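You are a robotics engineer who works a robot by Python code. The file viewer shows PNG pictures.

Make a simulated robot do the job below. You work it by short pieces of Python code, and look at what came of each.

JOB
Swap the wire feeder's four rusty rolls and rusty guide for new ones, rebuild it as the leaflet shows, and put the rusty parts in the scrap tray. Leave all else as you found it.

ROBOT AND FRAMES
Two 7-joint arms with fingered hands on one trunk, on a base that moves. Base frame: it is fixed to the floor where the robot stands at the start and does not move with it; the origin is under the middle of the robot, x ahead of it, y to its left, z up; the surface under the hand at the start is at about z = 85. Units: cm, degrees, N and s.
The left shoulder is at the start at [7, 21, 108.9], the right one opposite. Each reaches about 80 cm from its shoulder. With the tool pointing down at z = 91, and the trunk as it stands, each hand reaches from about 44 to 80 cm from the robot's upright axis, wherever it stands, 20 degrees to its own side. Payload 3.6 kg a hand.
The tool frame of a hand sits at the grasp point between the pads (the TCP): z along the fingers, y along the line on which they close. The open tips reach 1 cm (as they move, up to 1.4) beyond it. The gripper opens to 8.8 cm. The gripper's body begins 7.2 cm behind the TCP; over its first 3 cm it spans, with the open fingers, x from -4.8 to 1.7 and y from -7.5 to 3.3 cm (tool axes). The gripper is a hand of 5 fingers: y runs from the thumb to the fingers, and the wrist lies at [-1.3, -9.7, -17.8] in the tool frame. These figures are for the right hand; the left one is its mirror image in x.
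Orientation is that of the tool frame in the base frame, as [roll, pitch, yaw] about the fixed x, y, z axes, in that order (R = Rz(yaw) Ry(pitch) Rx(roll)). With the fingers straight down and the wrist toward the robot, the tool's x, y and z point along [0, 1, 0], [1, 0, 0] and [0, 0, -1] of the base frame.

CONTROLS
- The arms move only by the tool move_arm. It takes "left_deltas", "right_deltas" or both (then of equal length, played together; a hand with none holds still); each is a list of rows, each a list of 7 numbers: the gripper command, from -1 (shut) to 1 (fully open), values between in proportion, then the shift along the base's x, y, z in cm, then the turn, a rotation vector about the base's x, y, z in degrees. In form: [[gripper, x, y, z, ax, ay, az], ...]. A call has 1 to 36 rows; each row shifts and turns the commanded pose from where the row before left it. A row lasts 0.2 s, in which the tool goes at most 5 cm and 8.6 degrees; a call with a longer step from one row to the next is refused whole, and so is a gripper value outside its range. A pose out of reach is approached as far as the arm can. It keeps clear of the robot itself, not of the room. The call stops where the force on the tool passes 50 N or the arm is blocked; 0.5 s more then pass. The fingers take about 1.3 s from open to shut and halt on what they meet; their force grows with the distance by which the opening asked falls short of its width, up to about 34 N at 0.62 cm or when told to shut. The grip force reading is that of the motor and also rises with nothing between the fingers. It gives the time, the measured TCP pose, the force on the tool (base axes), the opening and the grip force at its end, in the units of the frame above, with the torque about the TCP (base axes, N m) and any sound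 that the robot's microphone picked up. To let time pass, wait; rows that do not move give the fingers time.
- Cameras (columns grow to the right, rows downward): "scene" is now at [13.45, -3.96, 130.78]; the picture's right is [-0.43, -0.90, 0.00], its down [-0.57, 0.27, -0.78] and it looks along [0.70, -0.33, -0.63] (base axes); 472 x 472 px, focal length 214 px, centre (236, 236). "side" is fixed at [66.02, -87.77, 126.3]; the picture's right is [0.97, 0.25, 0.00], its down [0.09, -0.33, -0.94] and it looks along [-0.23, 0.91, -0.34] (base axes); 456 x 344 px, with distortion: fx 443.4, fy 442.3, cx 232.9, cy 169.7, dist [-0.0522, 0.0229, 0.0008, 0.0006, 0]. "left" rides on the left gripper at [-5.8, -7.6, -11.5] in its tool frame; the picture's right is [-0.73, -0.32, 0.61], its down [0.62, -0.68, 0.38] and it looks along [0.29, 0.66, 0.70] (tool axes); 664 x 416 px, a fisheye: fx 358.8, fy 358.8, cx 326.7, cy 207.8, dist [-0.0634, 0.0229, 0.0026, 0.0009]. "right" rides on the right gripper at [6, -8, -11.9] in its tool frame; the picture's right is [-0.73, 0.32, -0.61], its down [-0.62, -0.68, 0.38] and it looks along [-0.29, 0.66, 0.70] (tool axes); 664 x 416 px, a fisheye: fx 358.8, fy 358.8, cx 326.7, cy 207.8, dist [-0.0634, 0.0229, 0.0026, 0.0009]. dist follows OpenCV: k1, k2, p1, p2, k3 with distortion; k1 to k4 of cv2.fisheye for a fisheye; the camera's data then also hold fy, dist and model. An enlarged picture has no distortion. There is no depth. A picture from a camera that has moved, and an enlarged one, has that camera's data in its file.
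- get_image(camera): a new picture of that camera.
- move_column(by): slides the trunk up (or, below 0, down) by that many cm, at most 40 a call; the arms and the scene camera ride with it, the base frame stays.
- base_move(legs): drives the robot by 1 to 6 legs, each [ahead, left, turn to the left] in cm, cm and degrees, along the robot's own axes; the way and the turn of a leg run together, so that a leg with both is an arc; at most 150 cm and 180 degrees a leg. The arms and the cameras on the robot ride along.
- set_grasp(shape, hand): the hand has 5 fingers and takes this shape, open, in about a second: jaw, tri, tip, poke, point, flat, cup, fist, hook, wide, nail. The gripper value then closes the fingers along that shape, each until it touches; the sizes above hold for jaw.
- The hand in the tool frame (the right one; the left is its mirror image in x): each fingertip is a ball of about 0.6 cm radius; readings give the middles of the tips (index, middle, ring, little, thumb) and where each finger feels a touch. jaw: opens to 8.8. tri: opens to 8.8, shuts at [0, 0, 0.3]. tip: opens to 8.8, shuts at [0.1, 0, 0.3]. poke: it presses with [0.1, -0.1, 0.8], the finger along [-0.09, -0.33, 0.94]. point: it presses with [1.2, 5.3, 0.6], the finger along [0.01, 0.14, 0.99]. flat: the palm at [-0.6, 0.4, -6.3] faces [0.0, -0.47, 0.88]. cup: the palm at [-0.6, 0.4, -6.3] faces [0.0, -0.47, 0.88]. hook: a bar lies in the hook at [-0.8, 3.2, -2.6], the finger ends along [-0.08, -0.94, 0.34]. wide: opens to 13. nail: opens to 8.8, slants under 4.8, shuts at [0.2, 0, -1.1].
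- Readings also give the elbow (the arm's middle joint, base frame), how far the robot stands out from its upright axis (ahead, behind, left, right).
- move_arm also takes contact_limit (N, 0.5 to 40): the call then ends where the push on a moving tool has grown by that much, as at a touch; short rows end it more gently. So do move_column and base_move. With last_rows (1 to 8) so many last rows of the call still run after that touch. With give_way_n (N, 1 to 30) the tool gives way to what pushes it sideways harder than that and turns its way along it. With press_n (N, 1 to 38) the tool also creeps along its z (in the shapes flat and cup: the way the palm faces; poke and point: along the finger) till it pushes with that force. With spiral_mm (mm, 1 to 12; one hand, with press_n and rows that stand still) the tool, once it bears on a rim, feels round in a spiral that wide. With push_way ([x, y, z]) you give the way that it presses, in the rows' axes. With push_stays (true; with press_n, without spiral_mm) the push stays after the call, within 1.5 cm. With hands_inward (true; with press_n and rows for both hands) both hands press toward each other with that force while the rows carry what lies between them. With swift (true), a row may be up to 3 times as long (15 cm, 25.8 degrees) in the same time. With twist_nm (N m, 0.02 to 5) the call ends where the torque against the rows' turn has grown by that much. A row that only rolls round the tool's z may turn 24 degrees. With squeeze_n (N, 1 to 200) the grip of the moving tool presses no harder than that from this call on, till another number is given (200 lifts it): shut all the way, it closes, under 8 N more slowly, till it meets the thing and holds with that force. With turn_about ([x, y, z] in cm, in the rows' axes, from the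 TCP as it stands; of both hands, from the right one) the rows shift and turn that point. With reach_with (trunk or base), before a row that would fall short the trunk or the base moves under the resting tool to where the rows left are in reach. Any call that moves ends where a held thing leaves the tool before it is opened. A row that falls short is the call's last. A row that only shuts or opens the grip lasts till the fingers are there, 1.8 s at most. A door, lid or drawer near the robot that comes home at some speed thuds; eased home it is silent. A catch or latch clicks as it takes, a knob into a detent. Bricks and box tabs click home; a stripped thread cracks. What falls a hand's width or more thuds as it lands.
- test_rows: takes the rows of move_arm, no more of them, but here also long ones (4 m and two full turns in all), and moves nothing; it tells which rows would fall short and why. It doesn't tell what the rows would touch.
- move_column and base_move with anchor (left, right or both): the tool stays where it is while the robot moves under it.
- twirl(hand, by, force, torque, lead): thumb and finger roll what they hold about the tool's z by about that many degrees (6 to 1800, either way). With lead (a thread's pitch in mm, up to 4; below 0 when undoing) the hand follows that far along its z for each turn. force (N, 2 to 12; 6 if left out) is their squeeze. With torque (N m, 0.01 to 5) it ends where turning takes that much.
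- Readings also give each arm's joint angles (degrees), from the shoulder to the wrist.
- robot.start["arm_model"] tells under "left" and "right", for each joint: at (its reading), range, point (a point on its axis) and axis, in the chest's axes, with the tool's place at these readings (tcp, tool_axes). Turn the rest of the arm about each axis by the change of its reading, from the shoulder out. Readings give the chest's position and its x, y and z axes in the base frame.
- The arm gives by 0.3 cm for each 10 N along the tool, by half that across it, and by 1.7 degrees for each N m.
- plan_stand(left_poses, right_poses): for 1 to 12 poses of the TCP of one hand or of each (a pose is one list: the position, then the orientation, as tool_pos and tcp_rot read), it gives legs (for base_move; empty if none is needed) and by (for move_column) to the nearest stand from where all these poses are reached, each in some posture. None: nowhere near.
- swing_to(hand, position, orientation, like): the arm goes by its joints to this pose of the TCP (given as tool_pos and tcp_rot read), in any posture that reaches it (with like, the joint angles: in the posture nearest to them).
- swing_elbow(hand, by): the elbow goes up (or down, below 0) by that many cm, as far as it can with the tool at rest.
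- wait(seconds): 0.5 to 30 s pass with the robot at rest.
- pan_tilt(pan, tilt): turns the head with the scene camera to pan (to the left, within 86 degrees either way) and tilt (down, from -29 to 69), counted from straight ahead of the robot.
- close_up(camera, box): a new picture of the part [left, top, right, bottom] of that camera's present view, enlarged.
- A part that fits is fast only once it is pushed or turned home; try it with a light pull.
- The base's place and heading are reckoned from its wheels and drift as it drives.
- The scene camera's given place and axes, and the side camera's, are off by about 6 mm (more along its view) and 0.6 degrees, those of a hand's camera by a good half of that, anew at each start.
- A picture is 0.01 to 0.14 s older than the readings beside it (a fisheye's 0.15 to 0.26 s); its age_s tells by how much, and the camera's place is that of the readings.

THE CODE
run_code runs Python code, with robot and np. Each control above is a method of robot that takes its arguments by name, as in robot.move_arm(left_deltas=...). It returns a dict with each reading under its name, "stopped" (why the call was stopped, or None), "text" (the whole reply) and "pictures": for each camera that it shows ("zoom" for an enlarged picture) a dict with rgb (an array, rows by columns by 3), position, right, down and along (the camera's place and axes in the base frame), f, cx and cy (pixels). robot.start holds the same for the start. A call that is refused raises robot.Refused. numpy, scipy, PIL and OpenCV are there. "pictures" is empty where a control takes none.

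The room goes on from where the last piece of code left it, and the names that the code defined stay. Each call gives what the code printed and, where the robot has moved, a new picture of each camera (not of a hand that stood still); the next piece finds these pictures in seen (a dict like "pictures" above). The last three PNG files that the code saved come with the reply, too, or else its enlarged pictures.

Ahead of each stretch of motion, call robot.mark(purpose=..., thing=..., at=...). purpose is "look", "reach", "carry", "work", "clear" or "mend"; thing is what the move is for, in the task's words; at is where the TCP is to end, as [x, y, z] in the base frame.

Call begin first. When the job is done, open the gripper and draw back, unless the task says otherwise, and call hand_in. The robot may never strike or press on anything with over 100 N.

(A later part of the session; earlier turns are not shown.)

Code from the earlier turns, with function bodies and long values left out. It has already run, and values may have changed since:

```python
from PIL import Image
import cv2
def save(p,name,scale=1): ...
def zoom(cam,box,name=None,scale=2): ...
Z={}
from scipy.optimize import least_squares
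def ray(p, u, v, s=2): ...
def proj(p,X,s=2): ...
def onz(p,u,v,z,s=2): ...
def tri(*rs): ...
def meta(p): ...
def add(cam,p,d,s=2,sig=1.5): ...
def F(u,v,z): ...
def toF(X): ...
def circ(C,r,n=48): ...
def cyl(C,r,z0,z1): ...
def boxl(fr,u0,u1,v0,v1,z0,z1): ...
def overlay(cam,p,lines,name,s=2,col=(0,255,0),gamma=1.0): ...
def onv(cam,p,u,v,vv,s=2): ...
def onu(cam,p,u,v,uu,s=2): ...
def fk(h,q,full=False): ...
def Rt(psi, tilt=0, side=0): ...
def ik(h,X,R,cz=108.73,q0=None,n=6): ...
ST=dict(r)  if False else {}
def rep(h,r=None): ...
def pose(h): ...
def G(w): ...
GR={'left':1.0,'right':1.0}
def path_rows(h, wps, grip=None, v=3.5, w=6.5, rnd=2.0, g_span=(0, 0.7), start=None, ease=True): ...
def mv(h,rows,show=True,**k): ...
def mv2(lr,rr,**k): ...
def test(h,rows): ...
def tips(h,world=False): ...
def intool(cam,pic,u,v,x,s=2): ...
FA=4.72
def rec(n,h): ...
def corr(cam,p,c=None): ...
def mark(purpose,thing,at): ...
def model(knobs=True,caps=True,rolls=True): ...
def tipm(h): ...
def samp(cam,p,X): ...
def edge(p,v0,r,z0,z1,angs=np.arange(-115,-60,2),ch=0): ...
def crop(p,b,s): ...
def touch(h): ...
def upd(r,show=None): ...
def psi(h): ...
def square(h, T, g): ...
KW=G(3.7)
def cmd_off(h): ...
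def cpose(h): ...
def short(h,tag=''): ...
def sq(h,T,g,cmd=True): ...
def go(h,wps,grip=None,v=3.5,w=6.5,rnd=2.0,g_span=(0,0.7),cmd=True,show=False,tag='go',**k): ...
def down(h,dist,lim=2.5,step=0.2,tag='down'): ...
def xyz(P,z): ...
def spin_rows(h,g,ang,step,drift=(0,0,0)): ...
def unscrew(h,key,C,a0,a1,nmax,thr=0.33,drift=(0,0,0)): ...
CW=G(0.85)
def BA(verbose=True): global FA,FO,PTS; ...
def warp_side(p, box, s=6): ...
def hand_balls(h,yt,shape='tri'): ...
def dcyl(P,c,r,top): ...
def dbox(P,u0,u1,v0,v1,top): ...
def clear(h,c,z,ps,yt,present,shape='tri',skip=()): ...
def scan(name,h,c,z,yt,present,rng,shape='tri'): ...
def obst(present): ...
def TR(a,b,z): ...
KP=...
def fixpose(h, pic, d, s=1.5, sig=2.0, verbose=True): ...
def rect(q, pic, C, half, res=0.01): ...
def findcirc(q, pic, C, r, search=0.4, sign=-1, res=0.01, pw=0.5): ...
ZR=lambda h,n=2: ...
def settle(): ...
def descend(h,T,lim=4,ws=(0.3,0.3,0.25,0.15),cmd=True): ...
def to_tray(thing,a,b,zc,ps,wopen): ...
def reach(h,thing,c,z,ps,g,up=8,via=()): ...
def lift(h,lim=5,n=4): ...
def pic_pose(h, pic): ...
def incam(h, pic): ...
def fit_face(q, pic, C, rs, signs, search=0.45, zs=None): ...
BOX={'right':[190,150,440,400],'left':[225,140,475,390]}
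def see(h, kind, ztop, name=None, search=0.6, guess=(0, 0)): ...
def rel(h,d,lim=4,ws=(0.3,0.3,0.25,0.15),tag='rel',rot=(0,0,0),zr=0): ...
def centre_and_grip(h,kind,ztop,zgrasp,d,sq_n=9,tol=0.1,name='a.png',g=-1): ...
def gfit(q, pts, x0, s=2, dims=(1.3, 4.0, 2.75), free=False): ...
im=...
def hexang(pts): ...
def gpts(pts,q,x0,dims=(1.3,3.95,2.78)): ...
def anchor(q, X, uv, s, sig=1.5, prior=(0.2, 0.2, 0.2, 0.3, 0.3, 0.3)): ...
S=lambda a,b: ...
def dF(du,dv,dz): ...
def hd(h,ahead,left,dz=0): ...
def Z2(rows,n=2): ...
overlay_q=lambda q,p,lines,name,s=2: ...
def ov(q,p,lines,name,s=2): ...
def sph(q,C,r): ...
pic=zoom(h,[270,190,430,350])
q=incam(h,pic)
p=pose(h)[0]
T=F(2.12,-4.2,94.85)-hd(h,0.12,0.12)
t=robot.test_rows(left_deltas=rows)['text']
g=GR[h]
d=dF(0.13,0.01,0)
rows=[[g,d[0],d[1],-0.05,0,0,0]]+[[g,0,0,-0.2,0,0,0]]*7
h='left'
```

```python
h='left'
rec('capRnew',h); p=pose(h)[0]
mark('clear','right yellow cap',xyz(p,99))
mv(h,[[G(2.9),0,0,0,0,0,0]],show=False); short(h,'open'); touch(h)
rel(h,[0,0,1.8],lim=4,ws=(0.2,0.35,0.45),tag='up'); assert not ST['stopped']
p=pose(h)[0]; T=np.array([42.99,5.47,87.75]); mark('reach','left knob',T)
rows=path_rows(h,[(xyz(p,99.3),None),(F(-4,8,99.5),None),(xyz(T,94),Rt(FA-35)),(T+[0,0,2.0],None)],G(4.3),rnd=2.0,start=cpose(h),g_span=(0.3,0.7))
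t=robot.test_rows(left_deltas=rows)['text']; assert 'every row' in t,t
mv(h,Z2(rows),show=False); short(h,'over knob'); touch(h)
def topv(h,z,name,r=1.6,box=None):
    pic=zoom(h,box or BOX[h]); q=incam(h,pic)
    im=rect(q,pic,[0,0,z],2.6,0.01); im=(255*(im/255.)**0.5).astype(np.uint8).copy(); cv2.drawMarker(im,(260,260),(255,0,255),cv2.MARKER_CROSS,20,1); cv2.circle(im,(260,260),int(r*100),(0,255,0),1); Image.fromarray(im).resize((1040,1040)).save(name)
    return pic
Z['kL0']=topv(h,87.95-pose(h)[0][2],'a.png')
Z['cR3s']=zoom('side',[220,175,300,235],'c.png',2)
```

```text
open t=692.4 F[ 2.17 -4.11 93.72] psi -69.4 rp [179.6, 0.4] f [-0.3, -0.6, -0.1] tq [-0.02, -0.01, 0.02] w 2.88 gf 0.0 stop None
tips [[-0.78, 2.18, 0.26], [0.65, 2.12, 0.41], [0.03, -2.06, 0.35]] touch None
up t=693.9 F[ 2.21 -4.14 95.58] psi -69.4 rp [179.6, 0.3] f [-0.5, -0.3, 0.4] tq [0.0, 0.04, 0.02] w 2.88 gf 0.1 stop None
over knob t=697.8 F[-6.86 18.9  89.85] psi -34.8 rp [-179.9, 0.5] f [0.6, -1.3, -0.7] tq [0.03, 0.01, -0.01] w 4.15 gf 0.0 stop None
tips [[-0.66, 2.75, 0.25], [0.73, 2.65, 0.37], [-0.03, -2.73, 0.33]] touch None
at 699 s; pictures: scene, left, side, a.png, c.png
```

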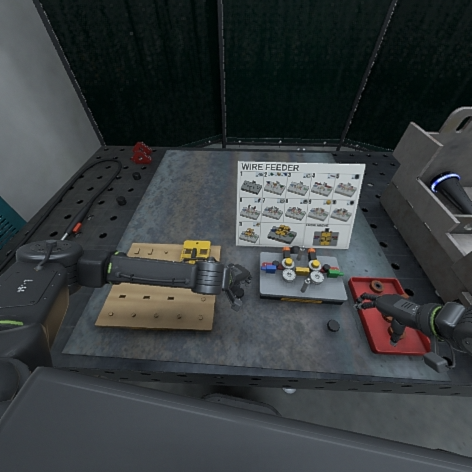

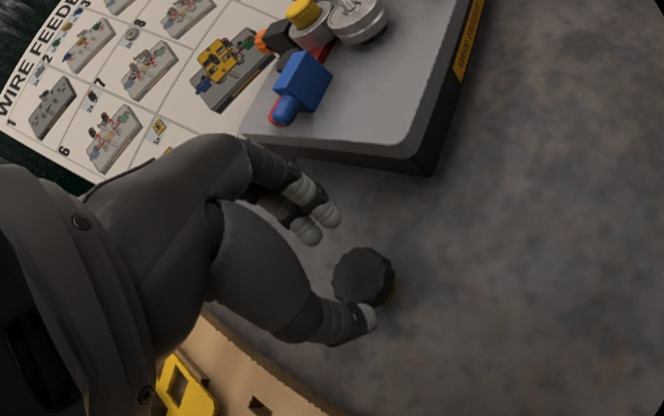

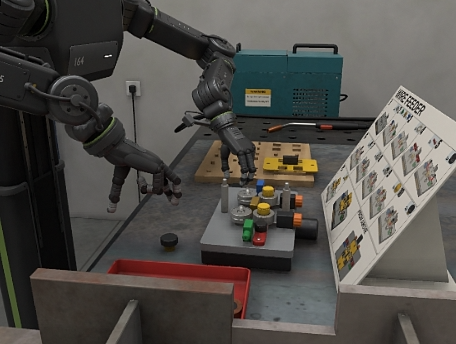

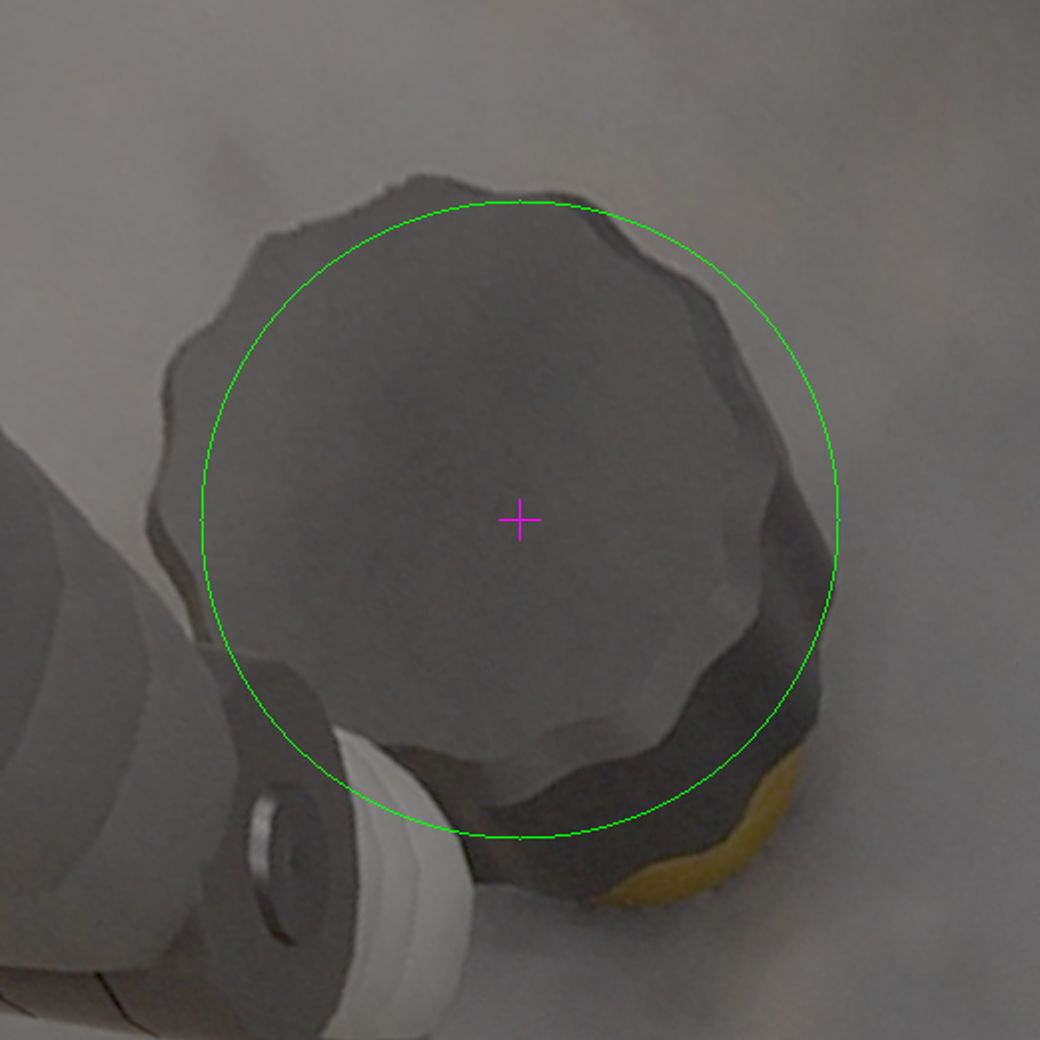

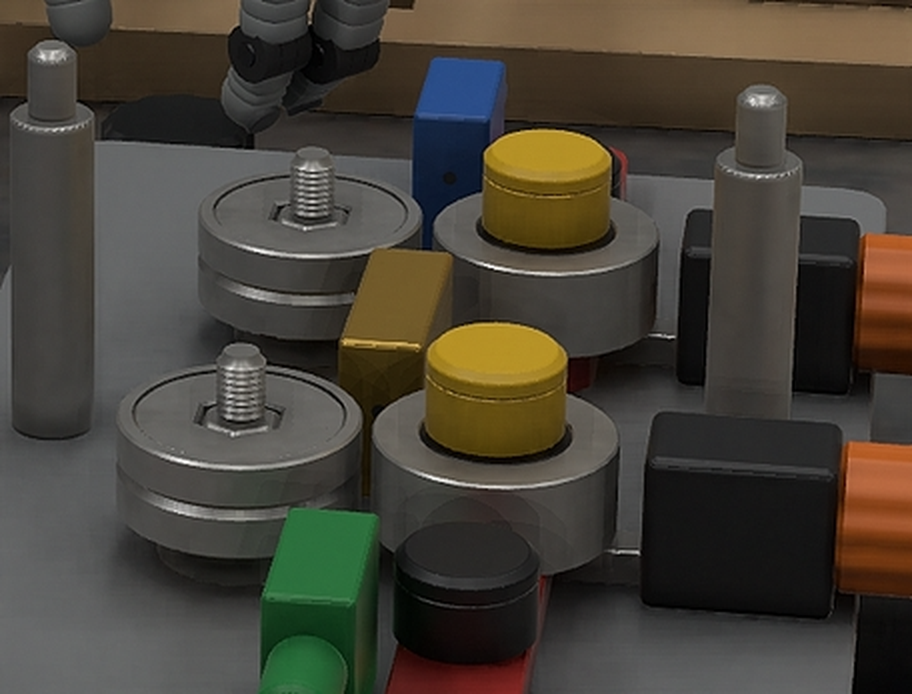

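```python
h='left'
rel(h,hd(h,0.1,0.14,87.74-pose(h)[0][2]),zr=1); assert not ST['stopped']
mv(h,[[-1,0,0,0,0,0,0]]*3,squeeze_n=12,show=False); short(h,'grip'); touch(h)
assert sum(t is not None for t in ST['left_touch'])==3 and 1.9<ST['left_width']<2.9
mark('carry','left knob',F(-2,4.2,95.2))
mv(h,Z2([[-1,0,0,0.3,0,0,0]]*2+[[-1,0,0,0.7,0,0,0]]*2),contact_limit=6,show=False); short(h,'lift'); touch(h)
Z['kL1']=topv(h,0.22,'a.png')
```

```text
rel t=702.3 F[-6.69 19.08 87.67] psi -34.8 rp [-179.9, 0.5] f [0.4, 0.1, -0.4] tq [-0.01, 0.01, -0.02] w 4.15 gf 0.1 stop None
grip t=704.3 F[-6.69 19.09 87.65] psi -34.8 rp [-179.9, 0.5] f [-0.3, -0.2, -0.4] tq [0.02, 0.0, 0.0] w 2.28 gf 8.5 stop None
tips [[-0.72, 1.74, 0.36], [0.68, 1.74, 0.45], [-0.06, -2.03, 0.27]] touch [[-0.62, 1.39, 0.31], [0.55, 1.33, 0.4], None, None, [0.0, -1.49, 0.33]]
lift t=706.0 F[-6.56 19.1  89.71] psi -34.8 rp [-179.9, 0.5] f [-0.6, -0.4, 0.6] tq [0.01, -0.02, 0.04] w 2.35 gf 8.7 stop None
tips [[-0.72, 1.74, 0.36], [0.68, 1.74, 0.45], [-0.01, -2.03, 0.23]] touch [[-0.57, 1.36, 0.27], [0.51, 1.39, 0.44], None, None, [-0.03, -1.56, 0.24]]
at 706 s; pictures: scene, left, side, a.png
```

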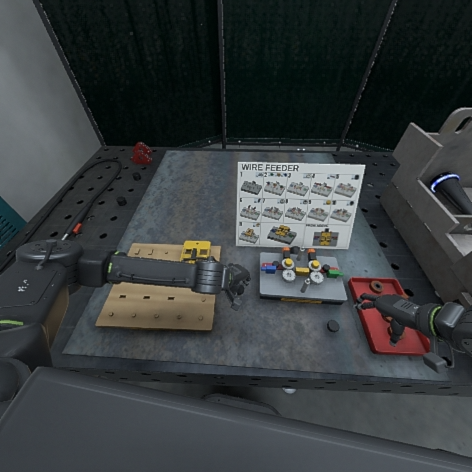

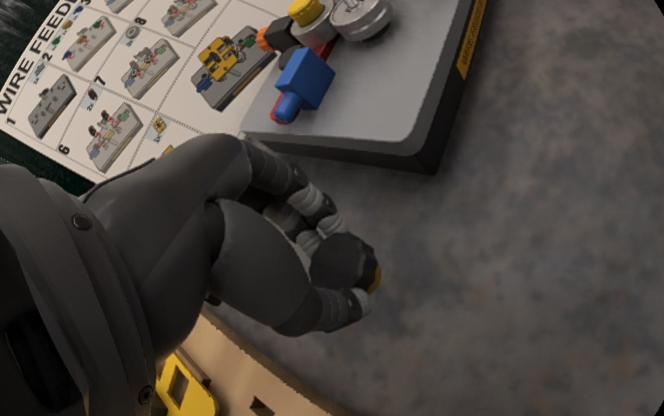

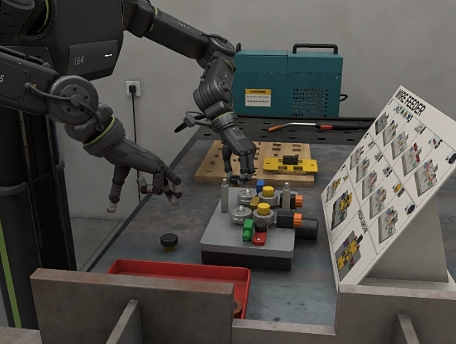

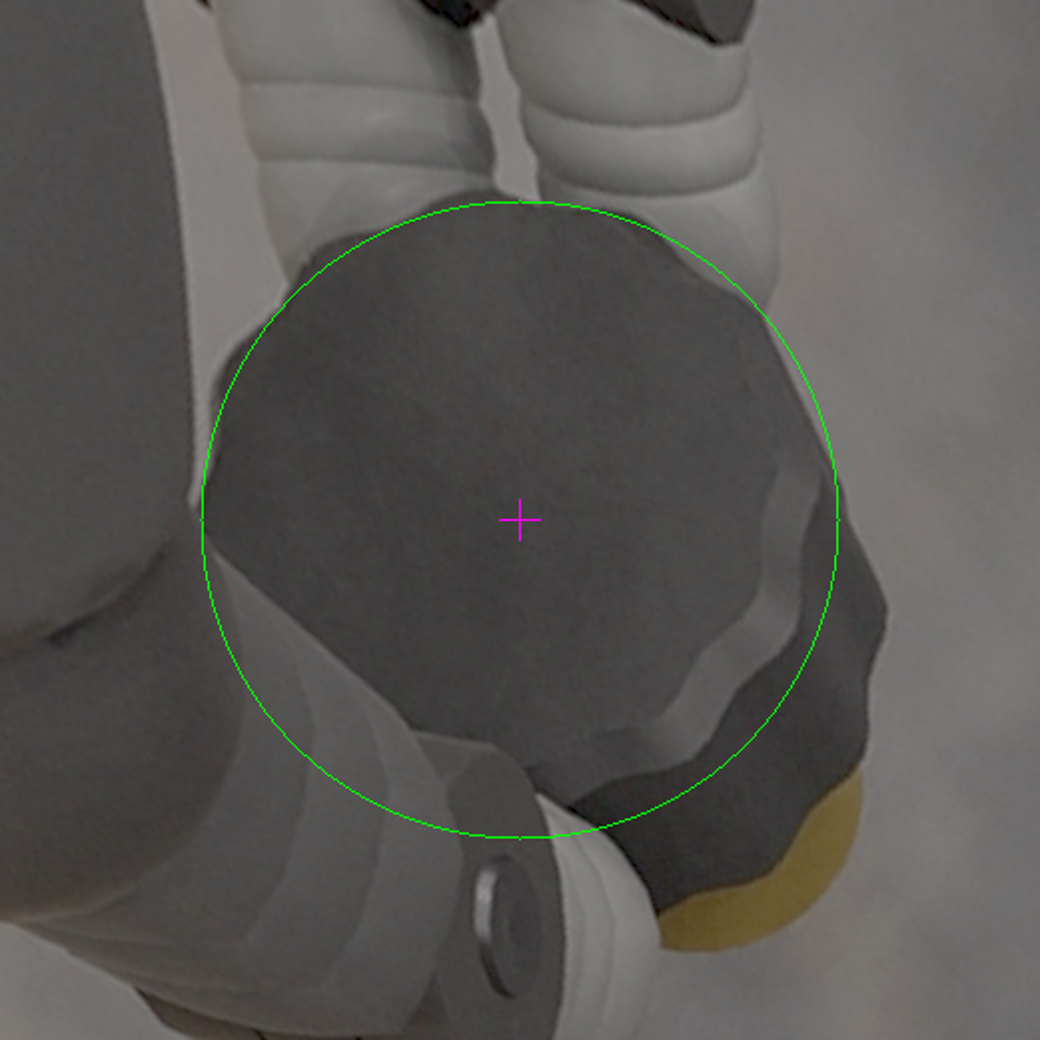

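```python
h='left'; p=pose(h)[0]
T=F(-1.92,4.24,96.2)
rows=path_rows(h,[(xyz(p,97.5),None),(F(-2.5,8,99.0),Rt(FA-5)),(xyz(T,98.6),Rt(FA+1)),(T,None)],rnd=2.0,start=cpose(h),v=3.0)
t=robot.test_rows(left_deltas=rows)['text']; assert 'every row' in t,t
mv(h,Z2(rows),show=False); short(h,'above stud'); touch(h)
Z['kLw']=zoom('left',[280,120,560,400],'a.png',2)
Z['kLr']=zoom('right',[285,5,375,95],'b.png',1.5)
Z['kLs']=zoom('side',[215,165,285,217],'c.png',2)
```

```text
above stud t=711.8 F[-2.18  4.11 96.17] psi 0.9 rp [-179.7, -0.3] f [-0.2, -0.1, -0.1] tq [-0.02, -0.02, 0.01] w 2.26 gf 12.0 stop None
tips [[-0.67, 1.81, 0.24], [0.77, 1.7, 0.42], [-0.01, -1.96, 0.28]] touch [[-0.56, 1.41, 0.34], [0.65, 1.36, 0.48], None, None, [0.09, -1.62, 0.2]]
at 714 s; pictures: scene, left, side, a.png, b.png, c.png
```

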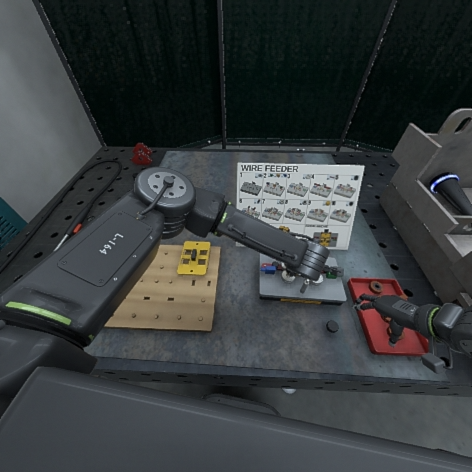

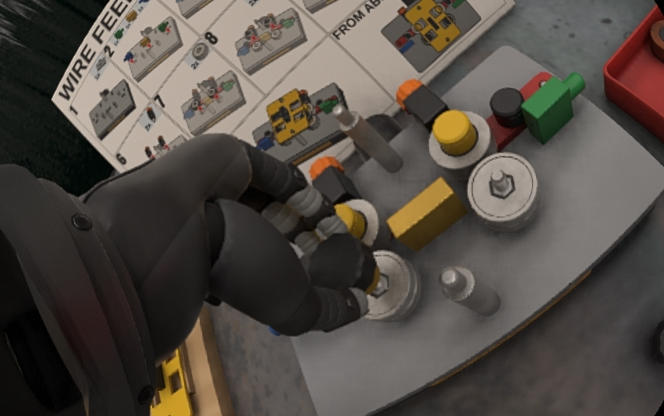

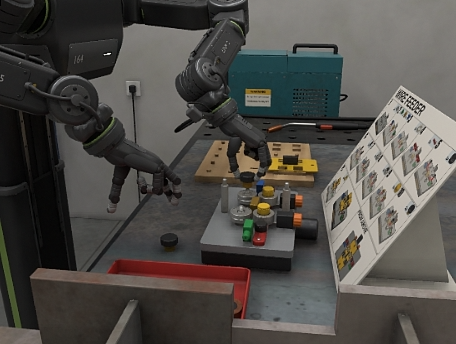

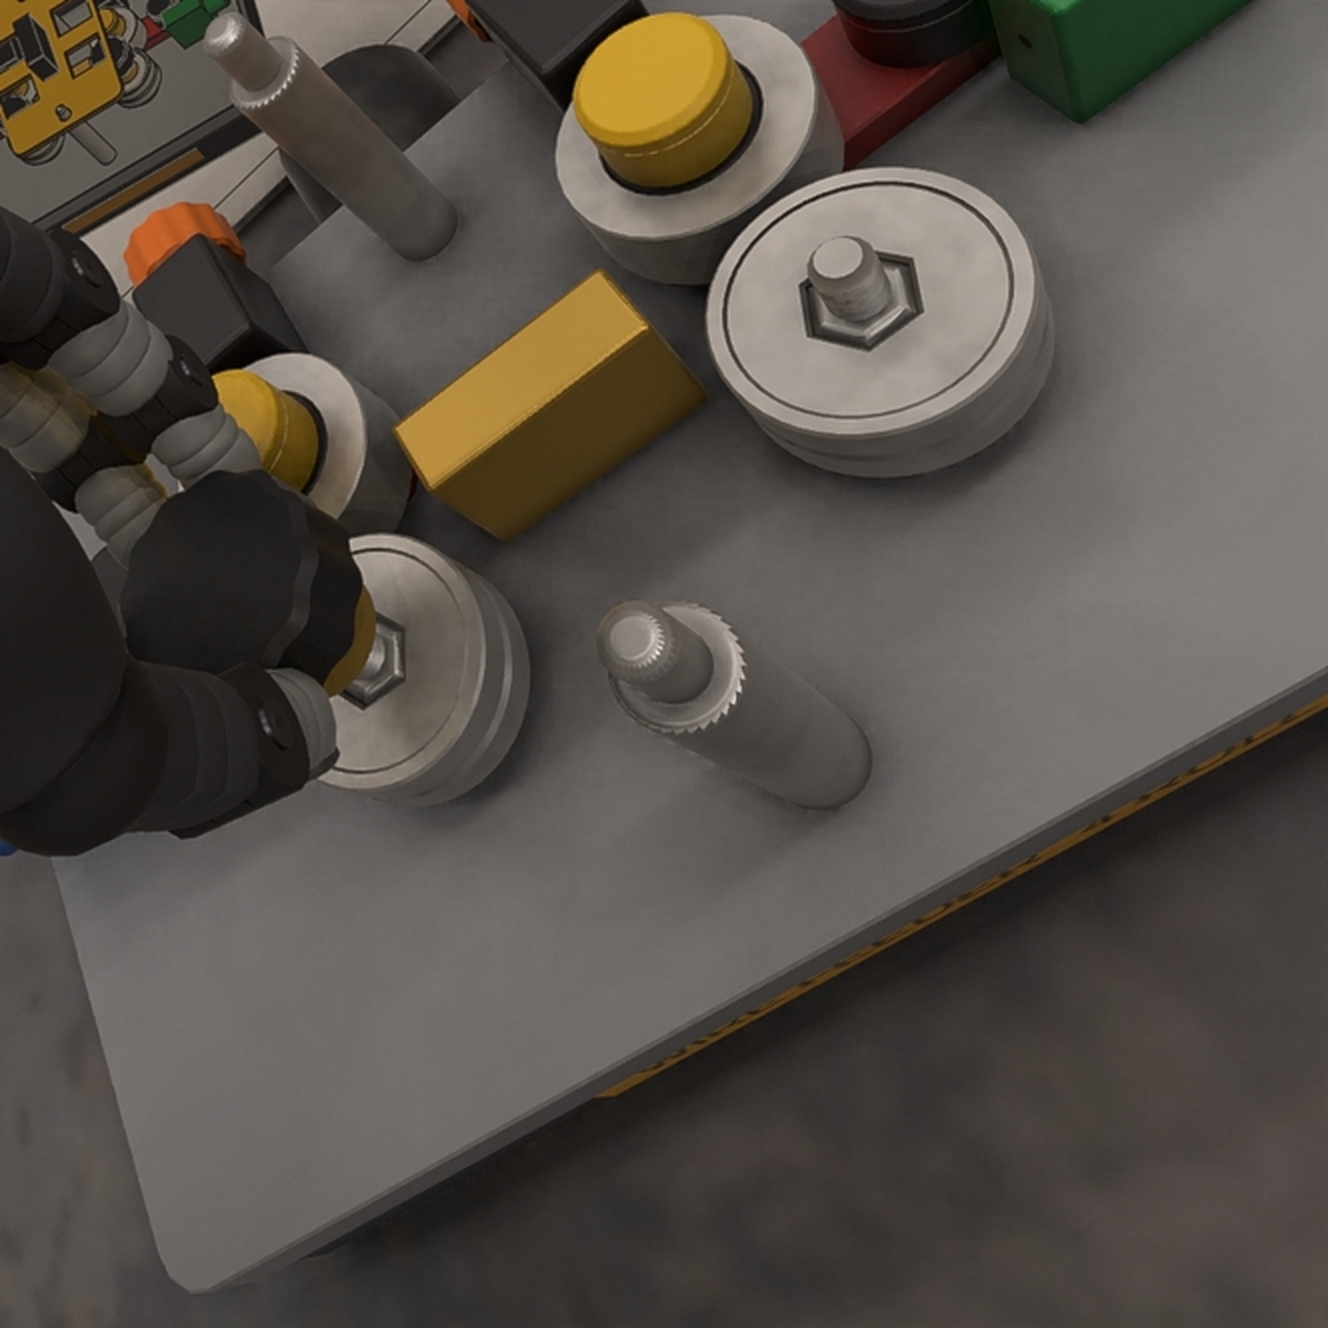

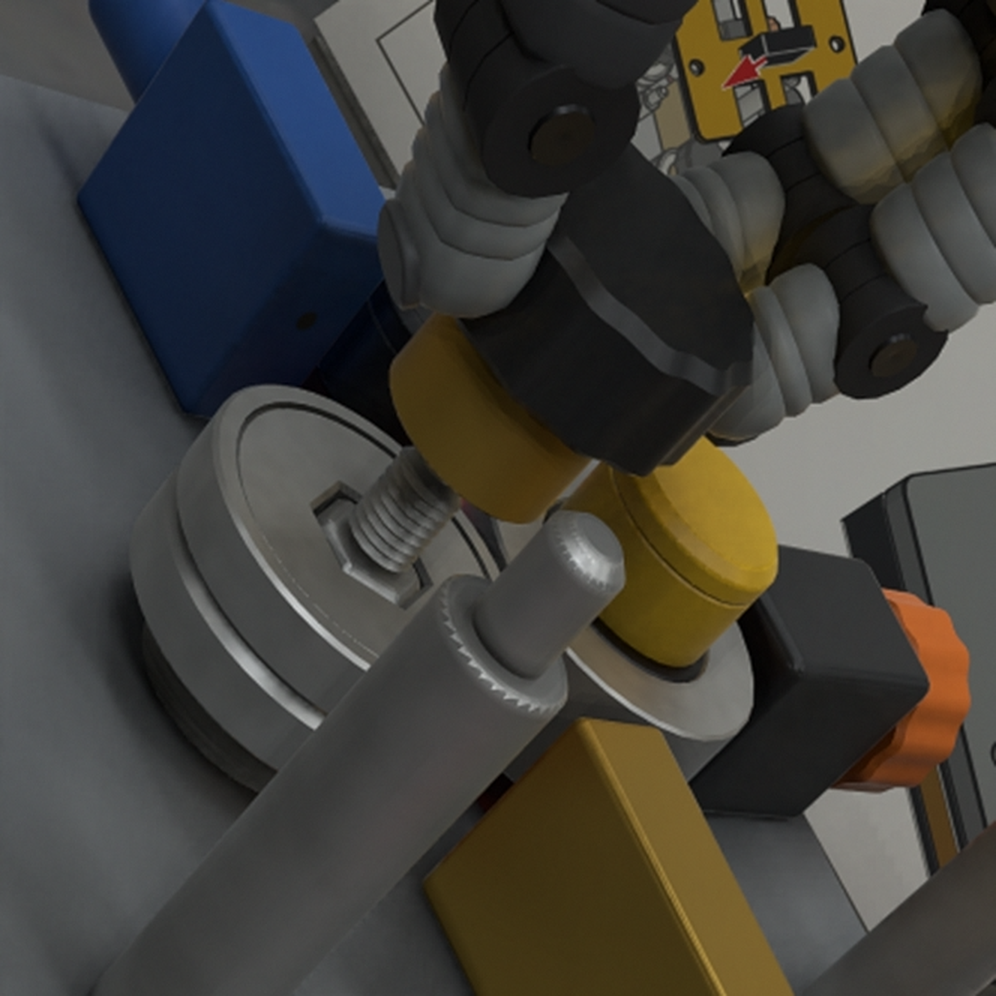

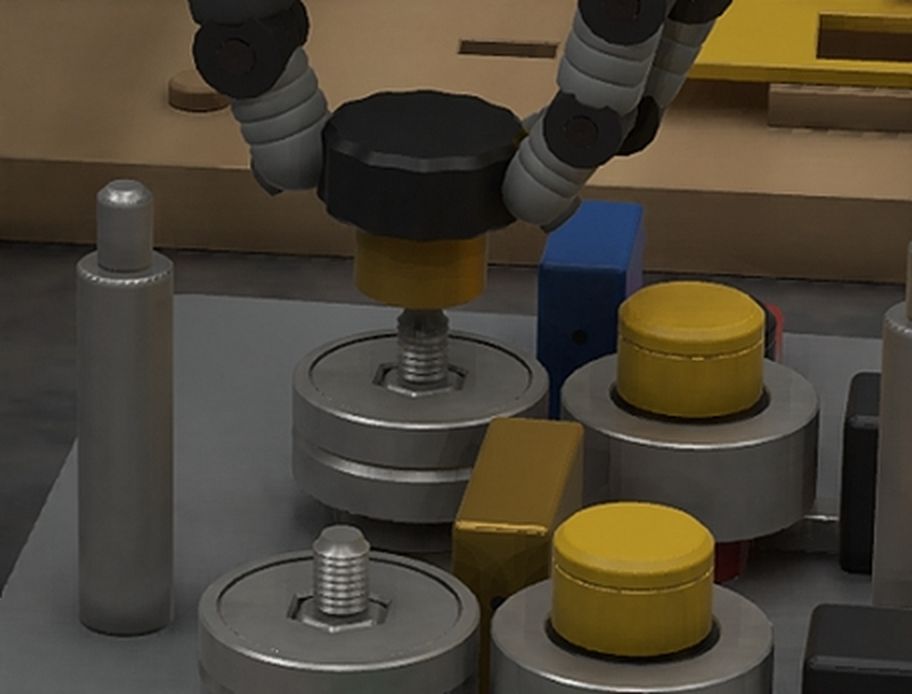

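```python
def rimfit(obs,x0,r=None):
    # obs: list of (camera, scale, [(u,v),...]) on one level circle
    def f(e):
        rr=r or e[3]; t=np.linspace(0,2*np.pi,721); C=np.stack([e[0]+rr*np.cos(t),e[1]+rr*np.sin(t),np.full_like(t,e[2])],1); out=[]
        for q,s,pts in obs:
            uv=proj(q,C,s); k=np.linalg.norm(np.array(e[:3])-q['position'])/(q['f']*s); c=uv.mean(0)
            for p in pts:
                i=np.argmin(np.linalg.norm(uv[:-1]-p,axis=1)); tg=uv[i+1]-uv[i-1 if i else -2]; n=np.array([tg[1],-tg[0]])/np.linalg.norm(tg); n*=np.sign(n@(uv[i]-c))
                out.append(n@(np.array(p)-uv[i])*k)
        return np.array(out)
    R=least_squares(f,list(x0)+([] if r else [1.0]),diff_step=1e-4); print('  rim',toF(R.x[:3]),R.x[3:],'rms %.3f'%np.sqrt((R.fun**2).mean())); return R.x
ql=anchor(corr('left',Z['kLw']),[KP['fpin'],KP['studR'],KP['rpin'],F(-0.62,1.97,92.8),F(-0.62,-1.97,92.8)],[(634,634),(837,259),(222,29),(431,491),(647,326)],2)
qr=anchor(corr('right',Z['kLr']),[KP['fpin'],F(-0.62,1.97,92.8),F(-0.62,1.97,90.03)],[(597,547),(583,717),(425,879)],1.5)
qs=anchor(corr('side',Z['kLs']),[KP['fpin'],KP['studR'],KP['studL']],[(125,186),(341,532),(422,309)],2)
X=rimfit([(qr,1.5,[(390,378),(402,428),(440,478),(490,513),(530,523)]),(qs,2,[(356,287),(375,302),(421,310),(470,302),(486,289)]),(ql,2,[(376,625),(368,655),(350,683),(330,696)])],F(-2,4.2,93.9))
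print(toF(findcirc(ql,Z['kLw'],F(-2,4.2,92.45),1.66,0.3,0)[0]),toF(findcirc(qr,Z['kLr'],F(-2,4.2,92.45),1.66,0.3,0)[0]))
L=cyl(X,X[3],X[2],X[2]+1.3)+cyl(X,1.6,X[2]+1.3,X[2]+2.35)+cyl(F(-2,4.2,0),0.4,92.45,93.35)+cyl(F(-2,4.2,0),1.66,92.45,92.45)
ov(qr,Z['kLr'],L,'b.png',1.5); ov(qs,Z['kLs'],L,'c.png'); print(toF(cpose('left')[0]))
```

```text
anchor [-0.06  0.12  0.07 -0.13 -0.1  -0.06] res [-0.   1.4  1.5 -0.6  1.6  2.8 -3.1 -1.2 -0.4 -2.6]
  anchor [-0.27 -0.07  0.34 -0.34  0.09 -0.02] res [ 0.1 -0.4  1.2 -2.3 -1.4  3. ]
  anchor [-0.03 -0.14 -0.13  0.14 -0.13  0.03] res [-0.2  0.7 -0.5  1.3  0.7 -2. ]
  rim [-2.03  4.19 93.89] [0.98] rms 0.015
[-2.05  4.21 92.45] [-2.19  4.19 92.45]
[-1.99  4.21 96.2 ]
at 716 s; pictures: scene, side, b.png, c.png
```

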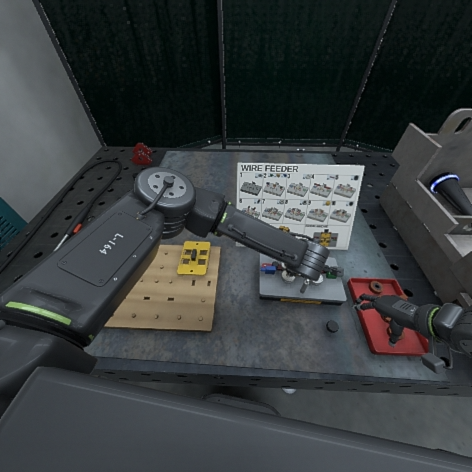

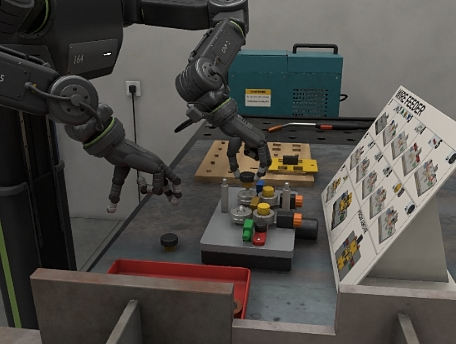

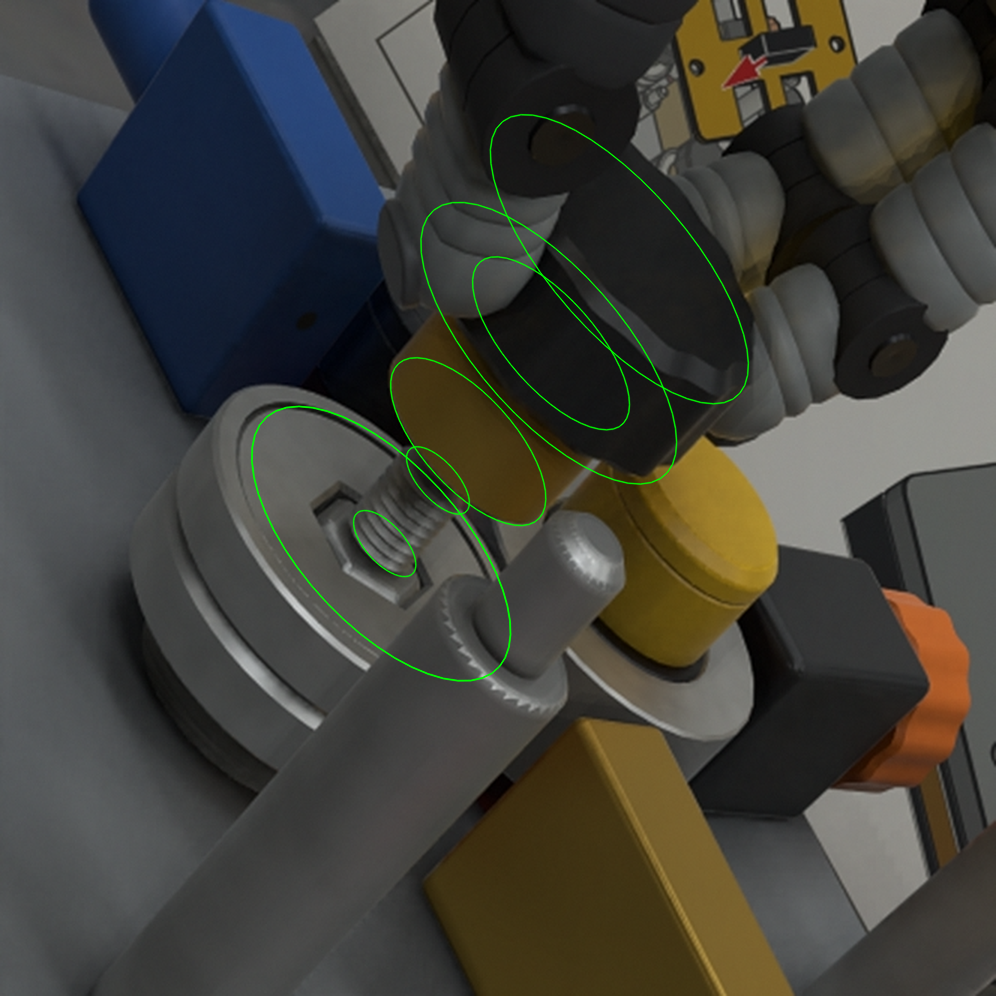

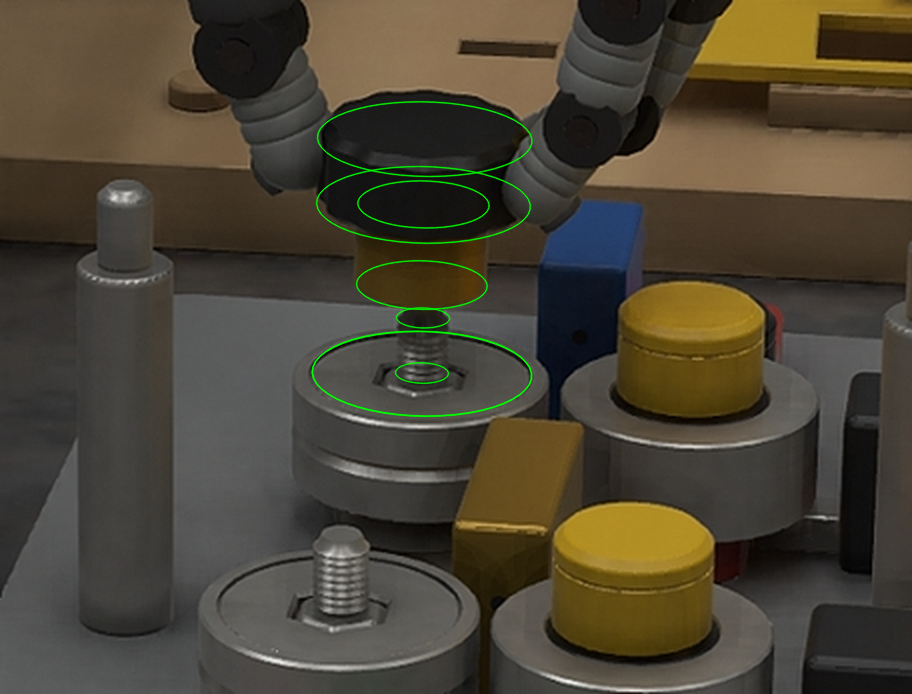

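```python
h='left'
down(h,1.3,lim=3,step=0.15,tag='on stud'); assert ST['stopped']
z0=pose(h)[0][2]; print(toF(cpose(h)[0]))
assert z0<95.5
mark('work','left knob',F(-2,4.2,94.72))
s0=psi(h)
mv(h,spin_rows(h,-1,-130,13),press_n=3,push_way=[0,0,-1],twist_nm=0.2,show=False); short(h,'turn'); touch(h)
TIN={'L':s0-psi(h),'R':0}; print(TIN,toF(cpose(h)[0]))
Z['kL2s']=zoom('side',[215,165,285,217],'c.png',2); Z['kL2r']=zoom('right',[285,5,375,95],'b.png',1.5)
```

```text
on stud t=720.8 F[-1.95  4.11 95.2 ] psi 0.8 rp [-179.7, -0.2] f [-0.4, 0.5, -0.6] tq [0.0, -0.01, -0.03] w 2.3 gf 12.0 stop stopped in row 9 (left hand): the force on the tool changed by as much as was asked; the commanded pose now lies on the row's line, as far along as the tool got
[-1.96  4.18 95.08]
turn t=723.9 F[-1.96  4.09 95.  ] psi -128.9 rp [179.8, -0.3] f [-0.8, -1.9, 3.9] tq [-0.05, 0.03, 0.04] w 2.34 gf 11.5 stop None
tips [[-0.8, 1.8, 0.26], [0.85, 1.73, 0.41], [0.02, -1.88, 0.15]] touch [[-0.61, 1.59, 0.33], [0.61, 1.35, 0.43], None, None, [0.09, -1.49, 0.18]]
{'L': np.float64(129.7020944020138), 'R': 0} [-1.98  4.17 94.88]
at 725 s; pictures: scene, left, side, c.png, b.png
```

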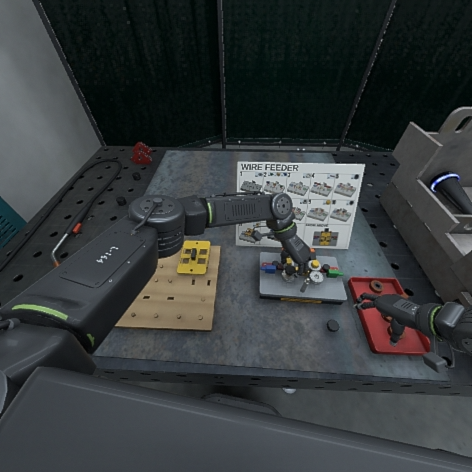

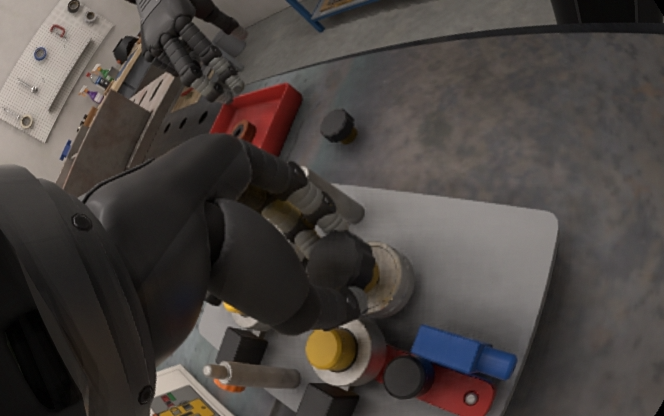

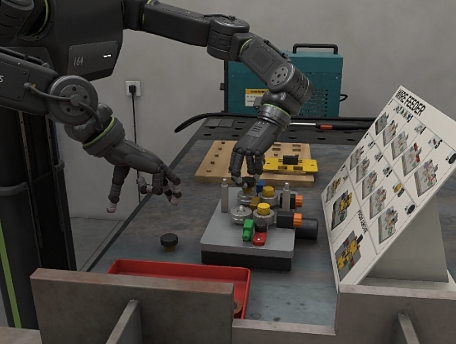

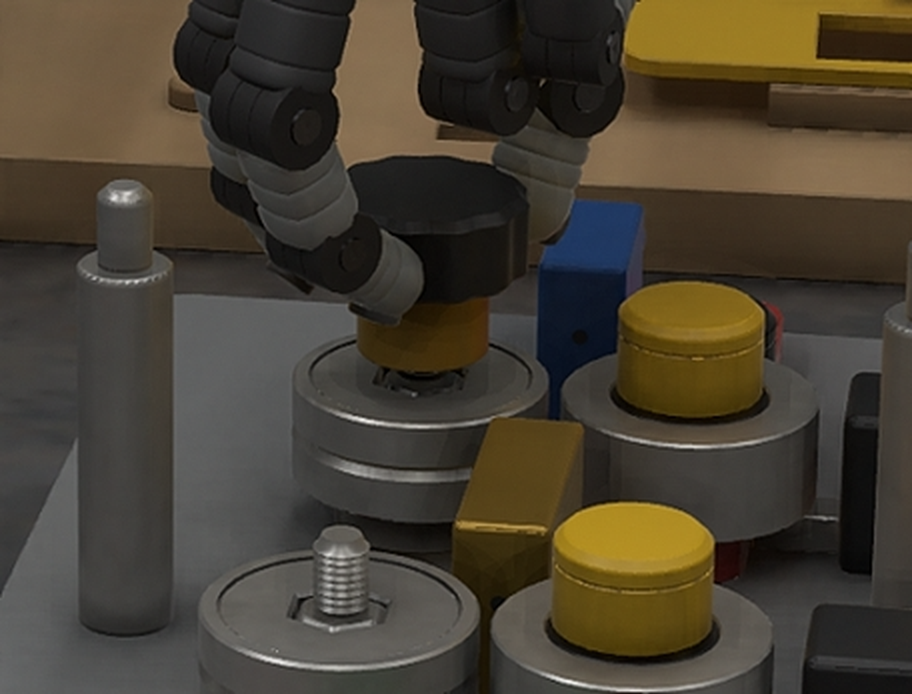

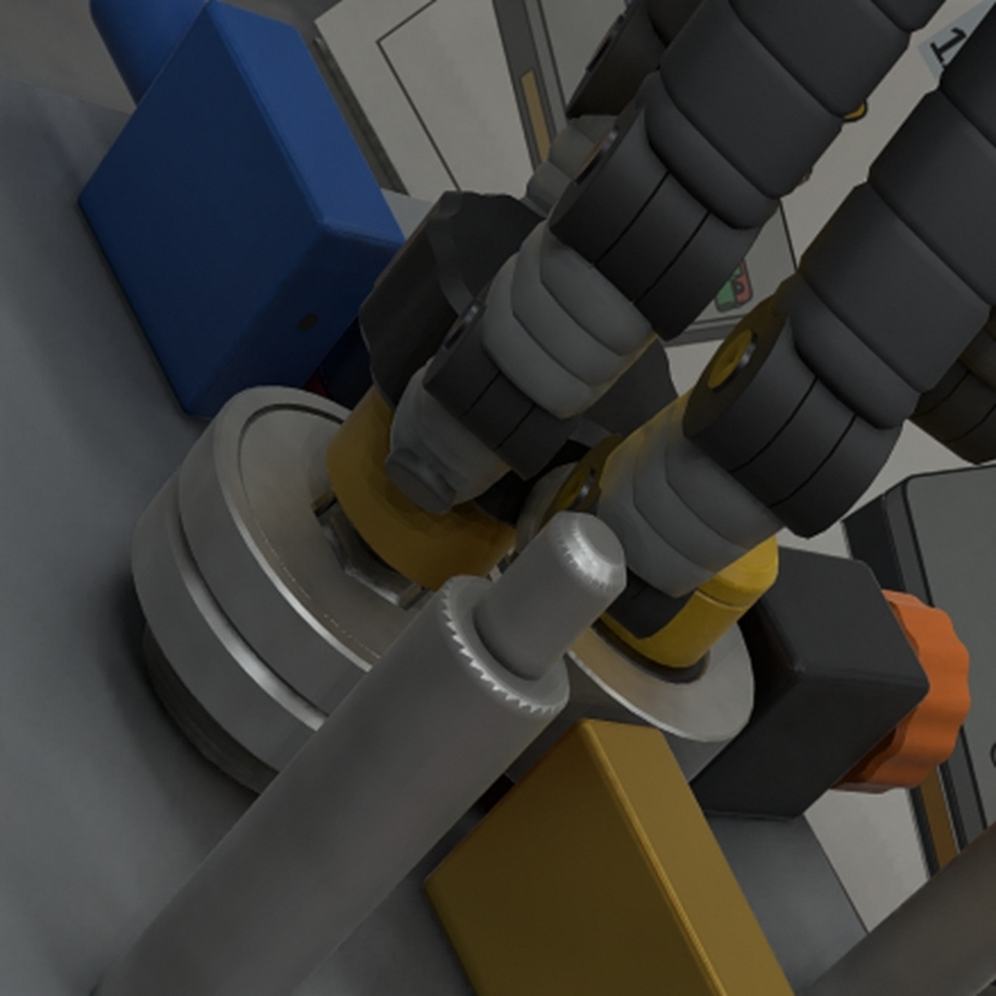

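```python
def collar(v0,box):
    p=zoom('side',box); return p
def screw(h,key,C,a0,a1,nmax,tw=0.2,drift=(0,0,0),box=None,v0=None):
    for i in range(nmax):
        zk=94.72+0.125*max(0,1400-TIN[key])/360
        c=sq(h,F(C[0],C[1],zk),KW)[0]; rows=spin_rows(h,KW,FA+a0-psi(h),18)
        mv(h,[[KW,0,0,0,0,0,0],c]+rows+[[KW,0,0,0,0,0,0],[-1,0,0,0,0,0,0]],squeeze_n=12,show=False); short(h,'grip')
        s0=psi(h)
        if ST['stopped'] or not 1.7<ST[h+'_width']<2.9: print('odd grip'); return False
        mv(h,spin_rows(h,-1,a1-a0,13,drift),press_n=2.5,push_way=[0,0,-1],twist_nm=tw,show=False); short(h,'turn')
        TIN[key]+=(s0-psi(h)+180)%360-180; print('   total',round(TIN[key]))
        if ST['stopped']: return True
    return False
screw('left','L',(-2.0,4.18),1,-129,4)
Z['kL3s']=zoom('side',[215,165,285,217],'c.png',2)
```

```text
grip t=732.0 F[-2.05  4.21 95.25] psi 1.0 rp [-179.7, -0.1] f [0.6, 0.0, -0.2] tq [-0.01, 0.0, 0.0] w 2.47 gf 7.6 stop None
turn t=735.1 F[-2.05  3.9  95.01] psi -128.9 rp [180.0, -0.3] f [-1.4, -3.8, 3.6] tq [-0.01, 0.01, 0.05] w 2.41 gf 12.0 stop None
   total 260
grip t=740.2 F[-2.02  4.23 95.2 ] psi 0.8 rp [-179.7, 0.3] f [1.5, 0.0, 0.3] tq [-0.03, -0.02, 0.02] w 2.41 gf 10.2 stop None
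turn t=743.3 F[-2.07  4.14 95.07] psi -129.0 rp [-179.9, 0.0] f [-0.7, -4.4, 4.8] tq [-0.05, 0.02, 0.05] w 2.2 gf 11.8 stop None
   total 389
grip t=748.5 F[-2.13  4.34 95.03] psi 0.7 rp [-179.9, 0.0] f [-1.2, 0.8, 0.4] tq [-0.01, 0.01, 0.02] w 2.57 gf 8.4 stop None
turn t=751.3 F[-1.82  4.03 94.88] psi -129.1 rp [179.7, -0.3] f [0.6, -5.1, 2.1] tq [0.01, 0.02, 0.04] w 2.41 gf 12.0 stop None
   total 519
grip t=756.6 F[-2.09  4.03 95.04] psi 1.1 rp [-180.0, 0.0] f [-1.0, 0.0, 0.6] tq [0.0, 0.0, 0.0] w 2.44 gf 12.4 stop None
turn t=759.5 F[-1.99  4.1  94.95] psi -128.7 rp [-180.0, 0.0] f [-1.8, -1.3, 3.2] tq [-0.04, 0.03, 0.04] w 2.3 gf 11.9 stop None
   total 649
at 760 s; pictures: scene, side, c.png
```

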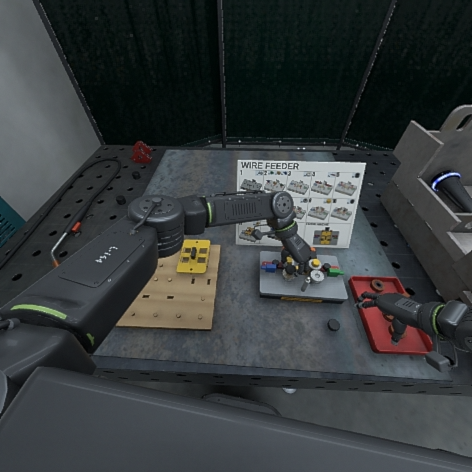

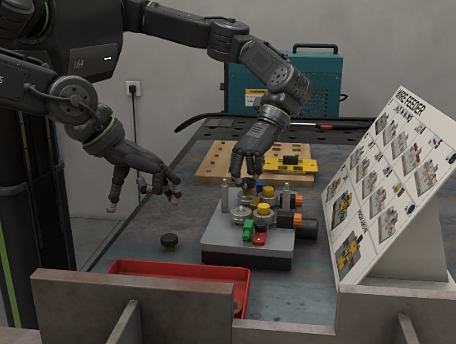

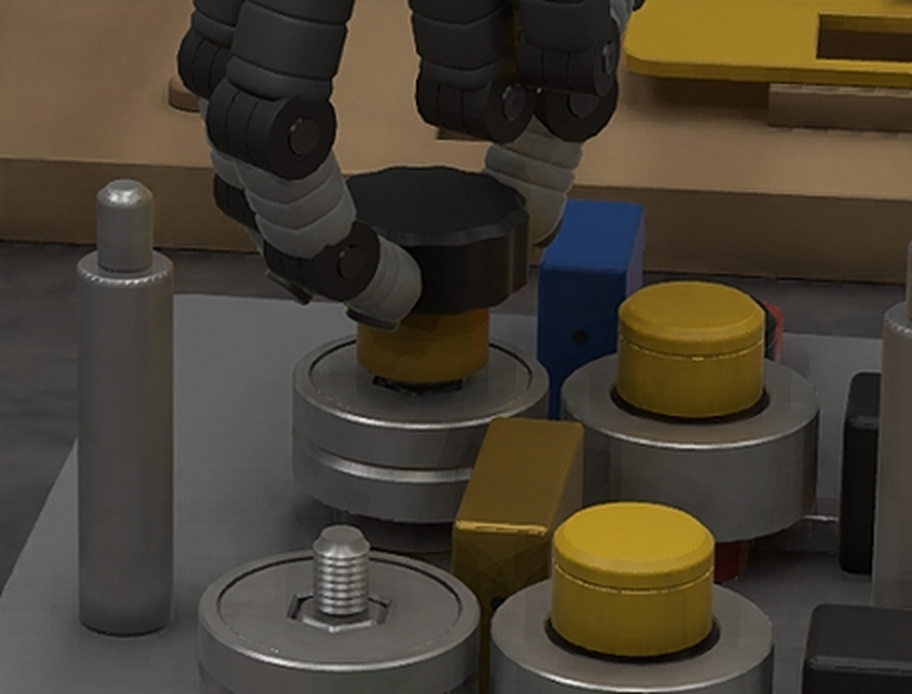

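```python
r=screw('left','L',(-2.0,4.17),1,-129,8,drift=(-0.02,-0.08,0)); print(r)
Z['kL4s']=zoom('side',[215,165,285,217],'c.png',2); Z['kL4r']=zoom('right',[285,5,375,95],'b.png',1.5)
```

```text
grip t=767.1 F[-2.01  4.09 95.  ] psi 0.6 rp [-179.9, 0.5] f [-0.1, -0.4, 0.1] tq [0.0, -0.08, 0.02] w 2.24 gf 12.1 stop None
turn t=769.9 F[-2.12  4.03 94.77] psi -129.1 rp [-179.9, 0.2] f [-3.0, 0.4, 4.4] tq [-0.04, 0.06, 0.06] w 2.18 gf 11.8 stop None
   total 779
grip t=776.3 F[-2.12  4.35 94.92] psi 0.8 rp [-179.9, -0.1] f [-1.4, 1.0, 0.1] tq [-0.04, 0.06, -0.03] w 2.2 gf 12.0 stop None
turn t=779.3 F[-1.88  4.05 94.83] psi -128.9 rp [179.7, -0.4] f [-1.5, -0.2, 3.6] tq [0.0, 0.01, 0.02] w 2.25 gf 12.1 stop None
   total 908
grip t=784.7 F[-2.1   4.33 95.05] psi 0.6 rp [-179.8, 0.1] f [-1.5, -0.4, -0.5] tq [0.01, 0.02, 0.04] w 2.36 gf 11.4 stop None
turn t=787.5 F[-1.93  3.97 94.84] psi -128.7 rp [-179.9, -0.1] f [-1.1, -1.8, 1.1] tq [-0.01, 0.06, 0.0] w 2.27 gf 12.2 stop None
   total 1038
grip t=792.9 F[-2.07  4.25 94.89] psi 0.5 rp [-179.7, 0.1] f [-0.1, 0.5, 0.2] tq [0.01, -0.01, 0.01] w 2.21 gf 7.9 stop None
turn t=795.7 F[-1.97  4.15 94.72] psi -129.2 rp [179.6, 0.4] f [-0.4, -2.5, 3.1] tq [-0.06, 0.0, 0.03] w 2.29 gf 12.3 stop None
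   total 1167
grip t=800.9 F[-1.96  4.22 94.89] psi 0.9 rp [-179.8, 0.1] f [-0.4, 0.9, -0.2] tq [-0.02, -0.02, 0.03] w 2.49 gf 11.7 stop None
turn t=803.8 F[-1.99  3.85 94.69] psi -129.1 rp [-179.9, 0.0] f [-2.8, -2.3, 4.5] tq [0.01, 0.04, 0.06] w 2.34 gf 12.4 stop None
   total 1297
grip t=809.2 F[-1.95  4.2  94.78] psi 1.0 rp [-179.6, 0.4] f [0.1, 0.6, -0.6] tq [-0.01, -0.01, 0.03] w 2.45 gf 9.6 stop None
turn t=812.1 F[-1.95  4.02 94.59] psi -129.0 rp [179.9, 0.2] f [-1.0, -4.3, 4.9] tq [-0.04, 0.04, 0.06] w 2.3 gf 12.3 stop None
   total 1427
grip t=817.3 F[-2.05  4.03 94.68] psi 1.1 rp [-179.9, -0.5] f [0.1, 0.4, -0.3] tq [-0.01, -0.02, -0.03] w 2.7 gf 6.3 stop None
turn t=820.2 F[-1.99  3.95 94.52] psi -115.4 rp [-179.9, -0.3] f [0.5, -3.3, 0.8] tq [-0.05, 0.04, 0.22] w 2.34 gf 12.1 stop stopped in row 11 (left hand): the torque grew by the amount asked; the commanded pose is now the measured one
   total 1544
True
at 821 s; pictures: scene, left, side, c.png, b.png
```

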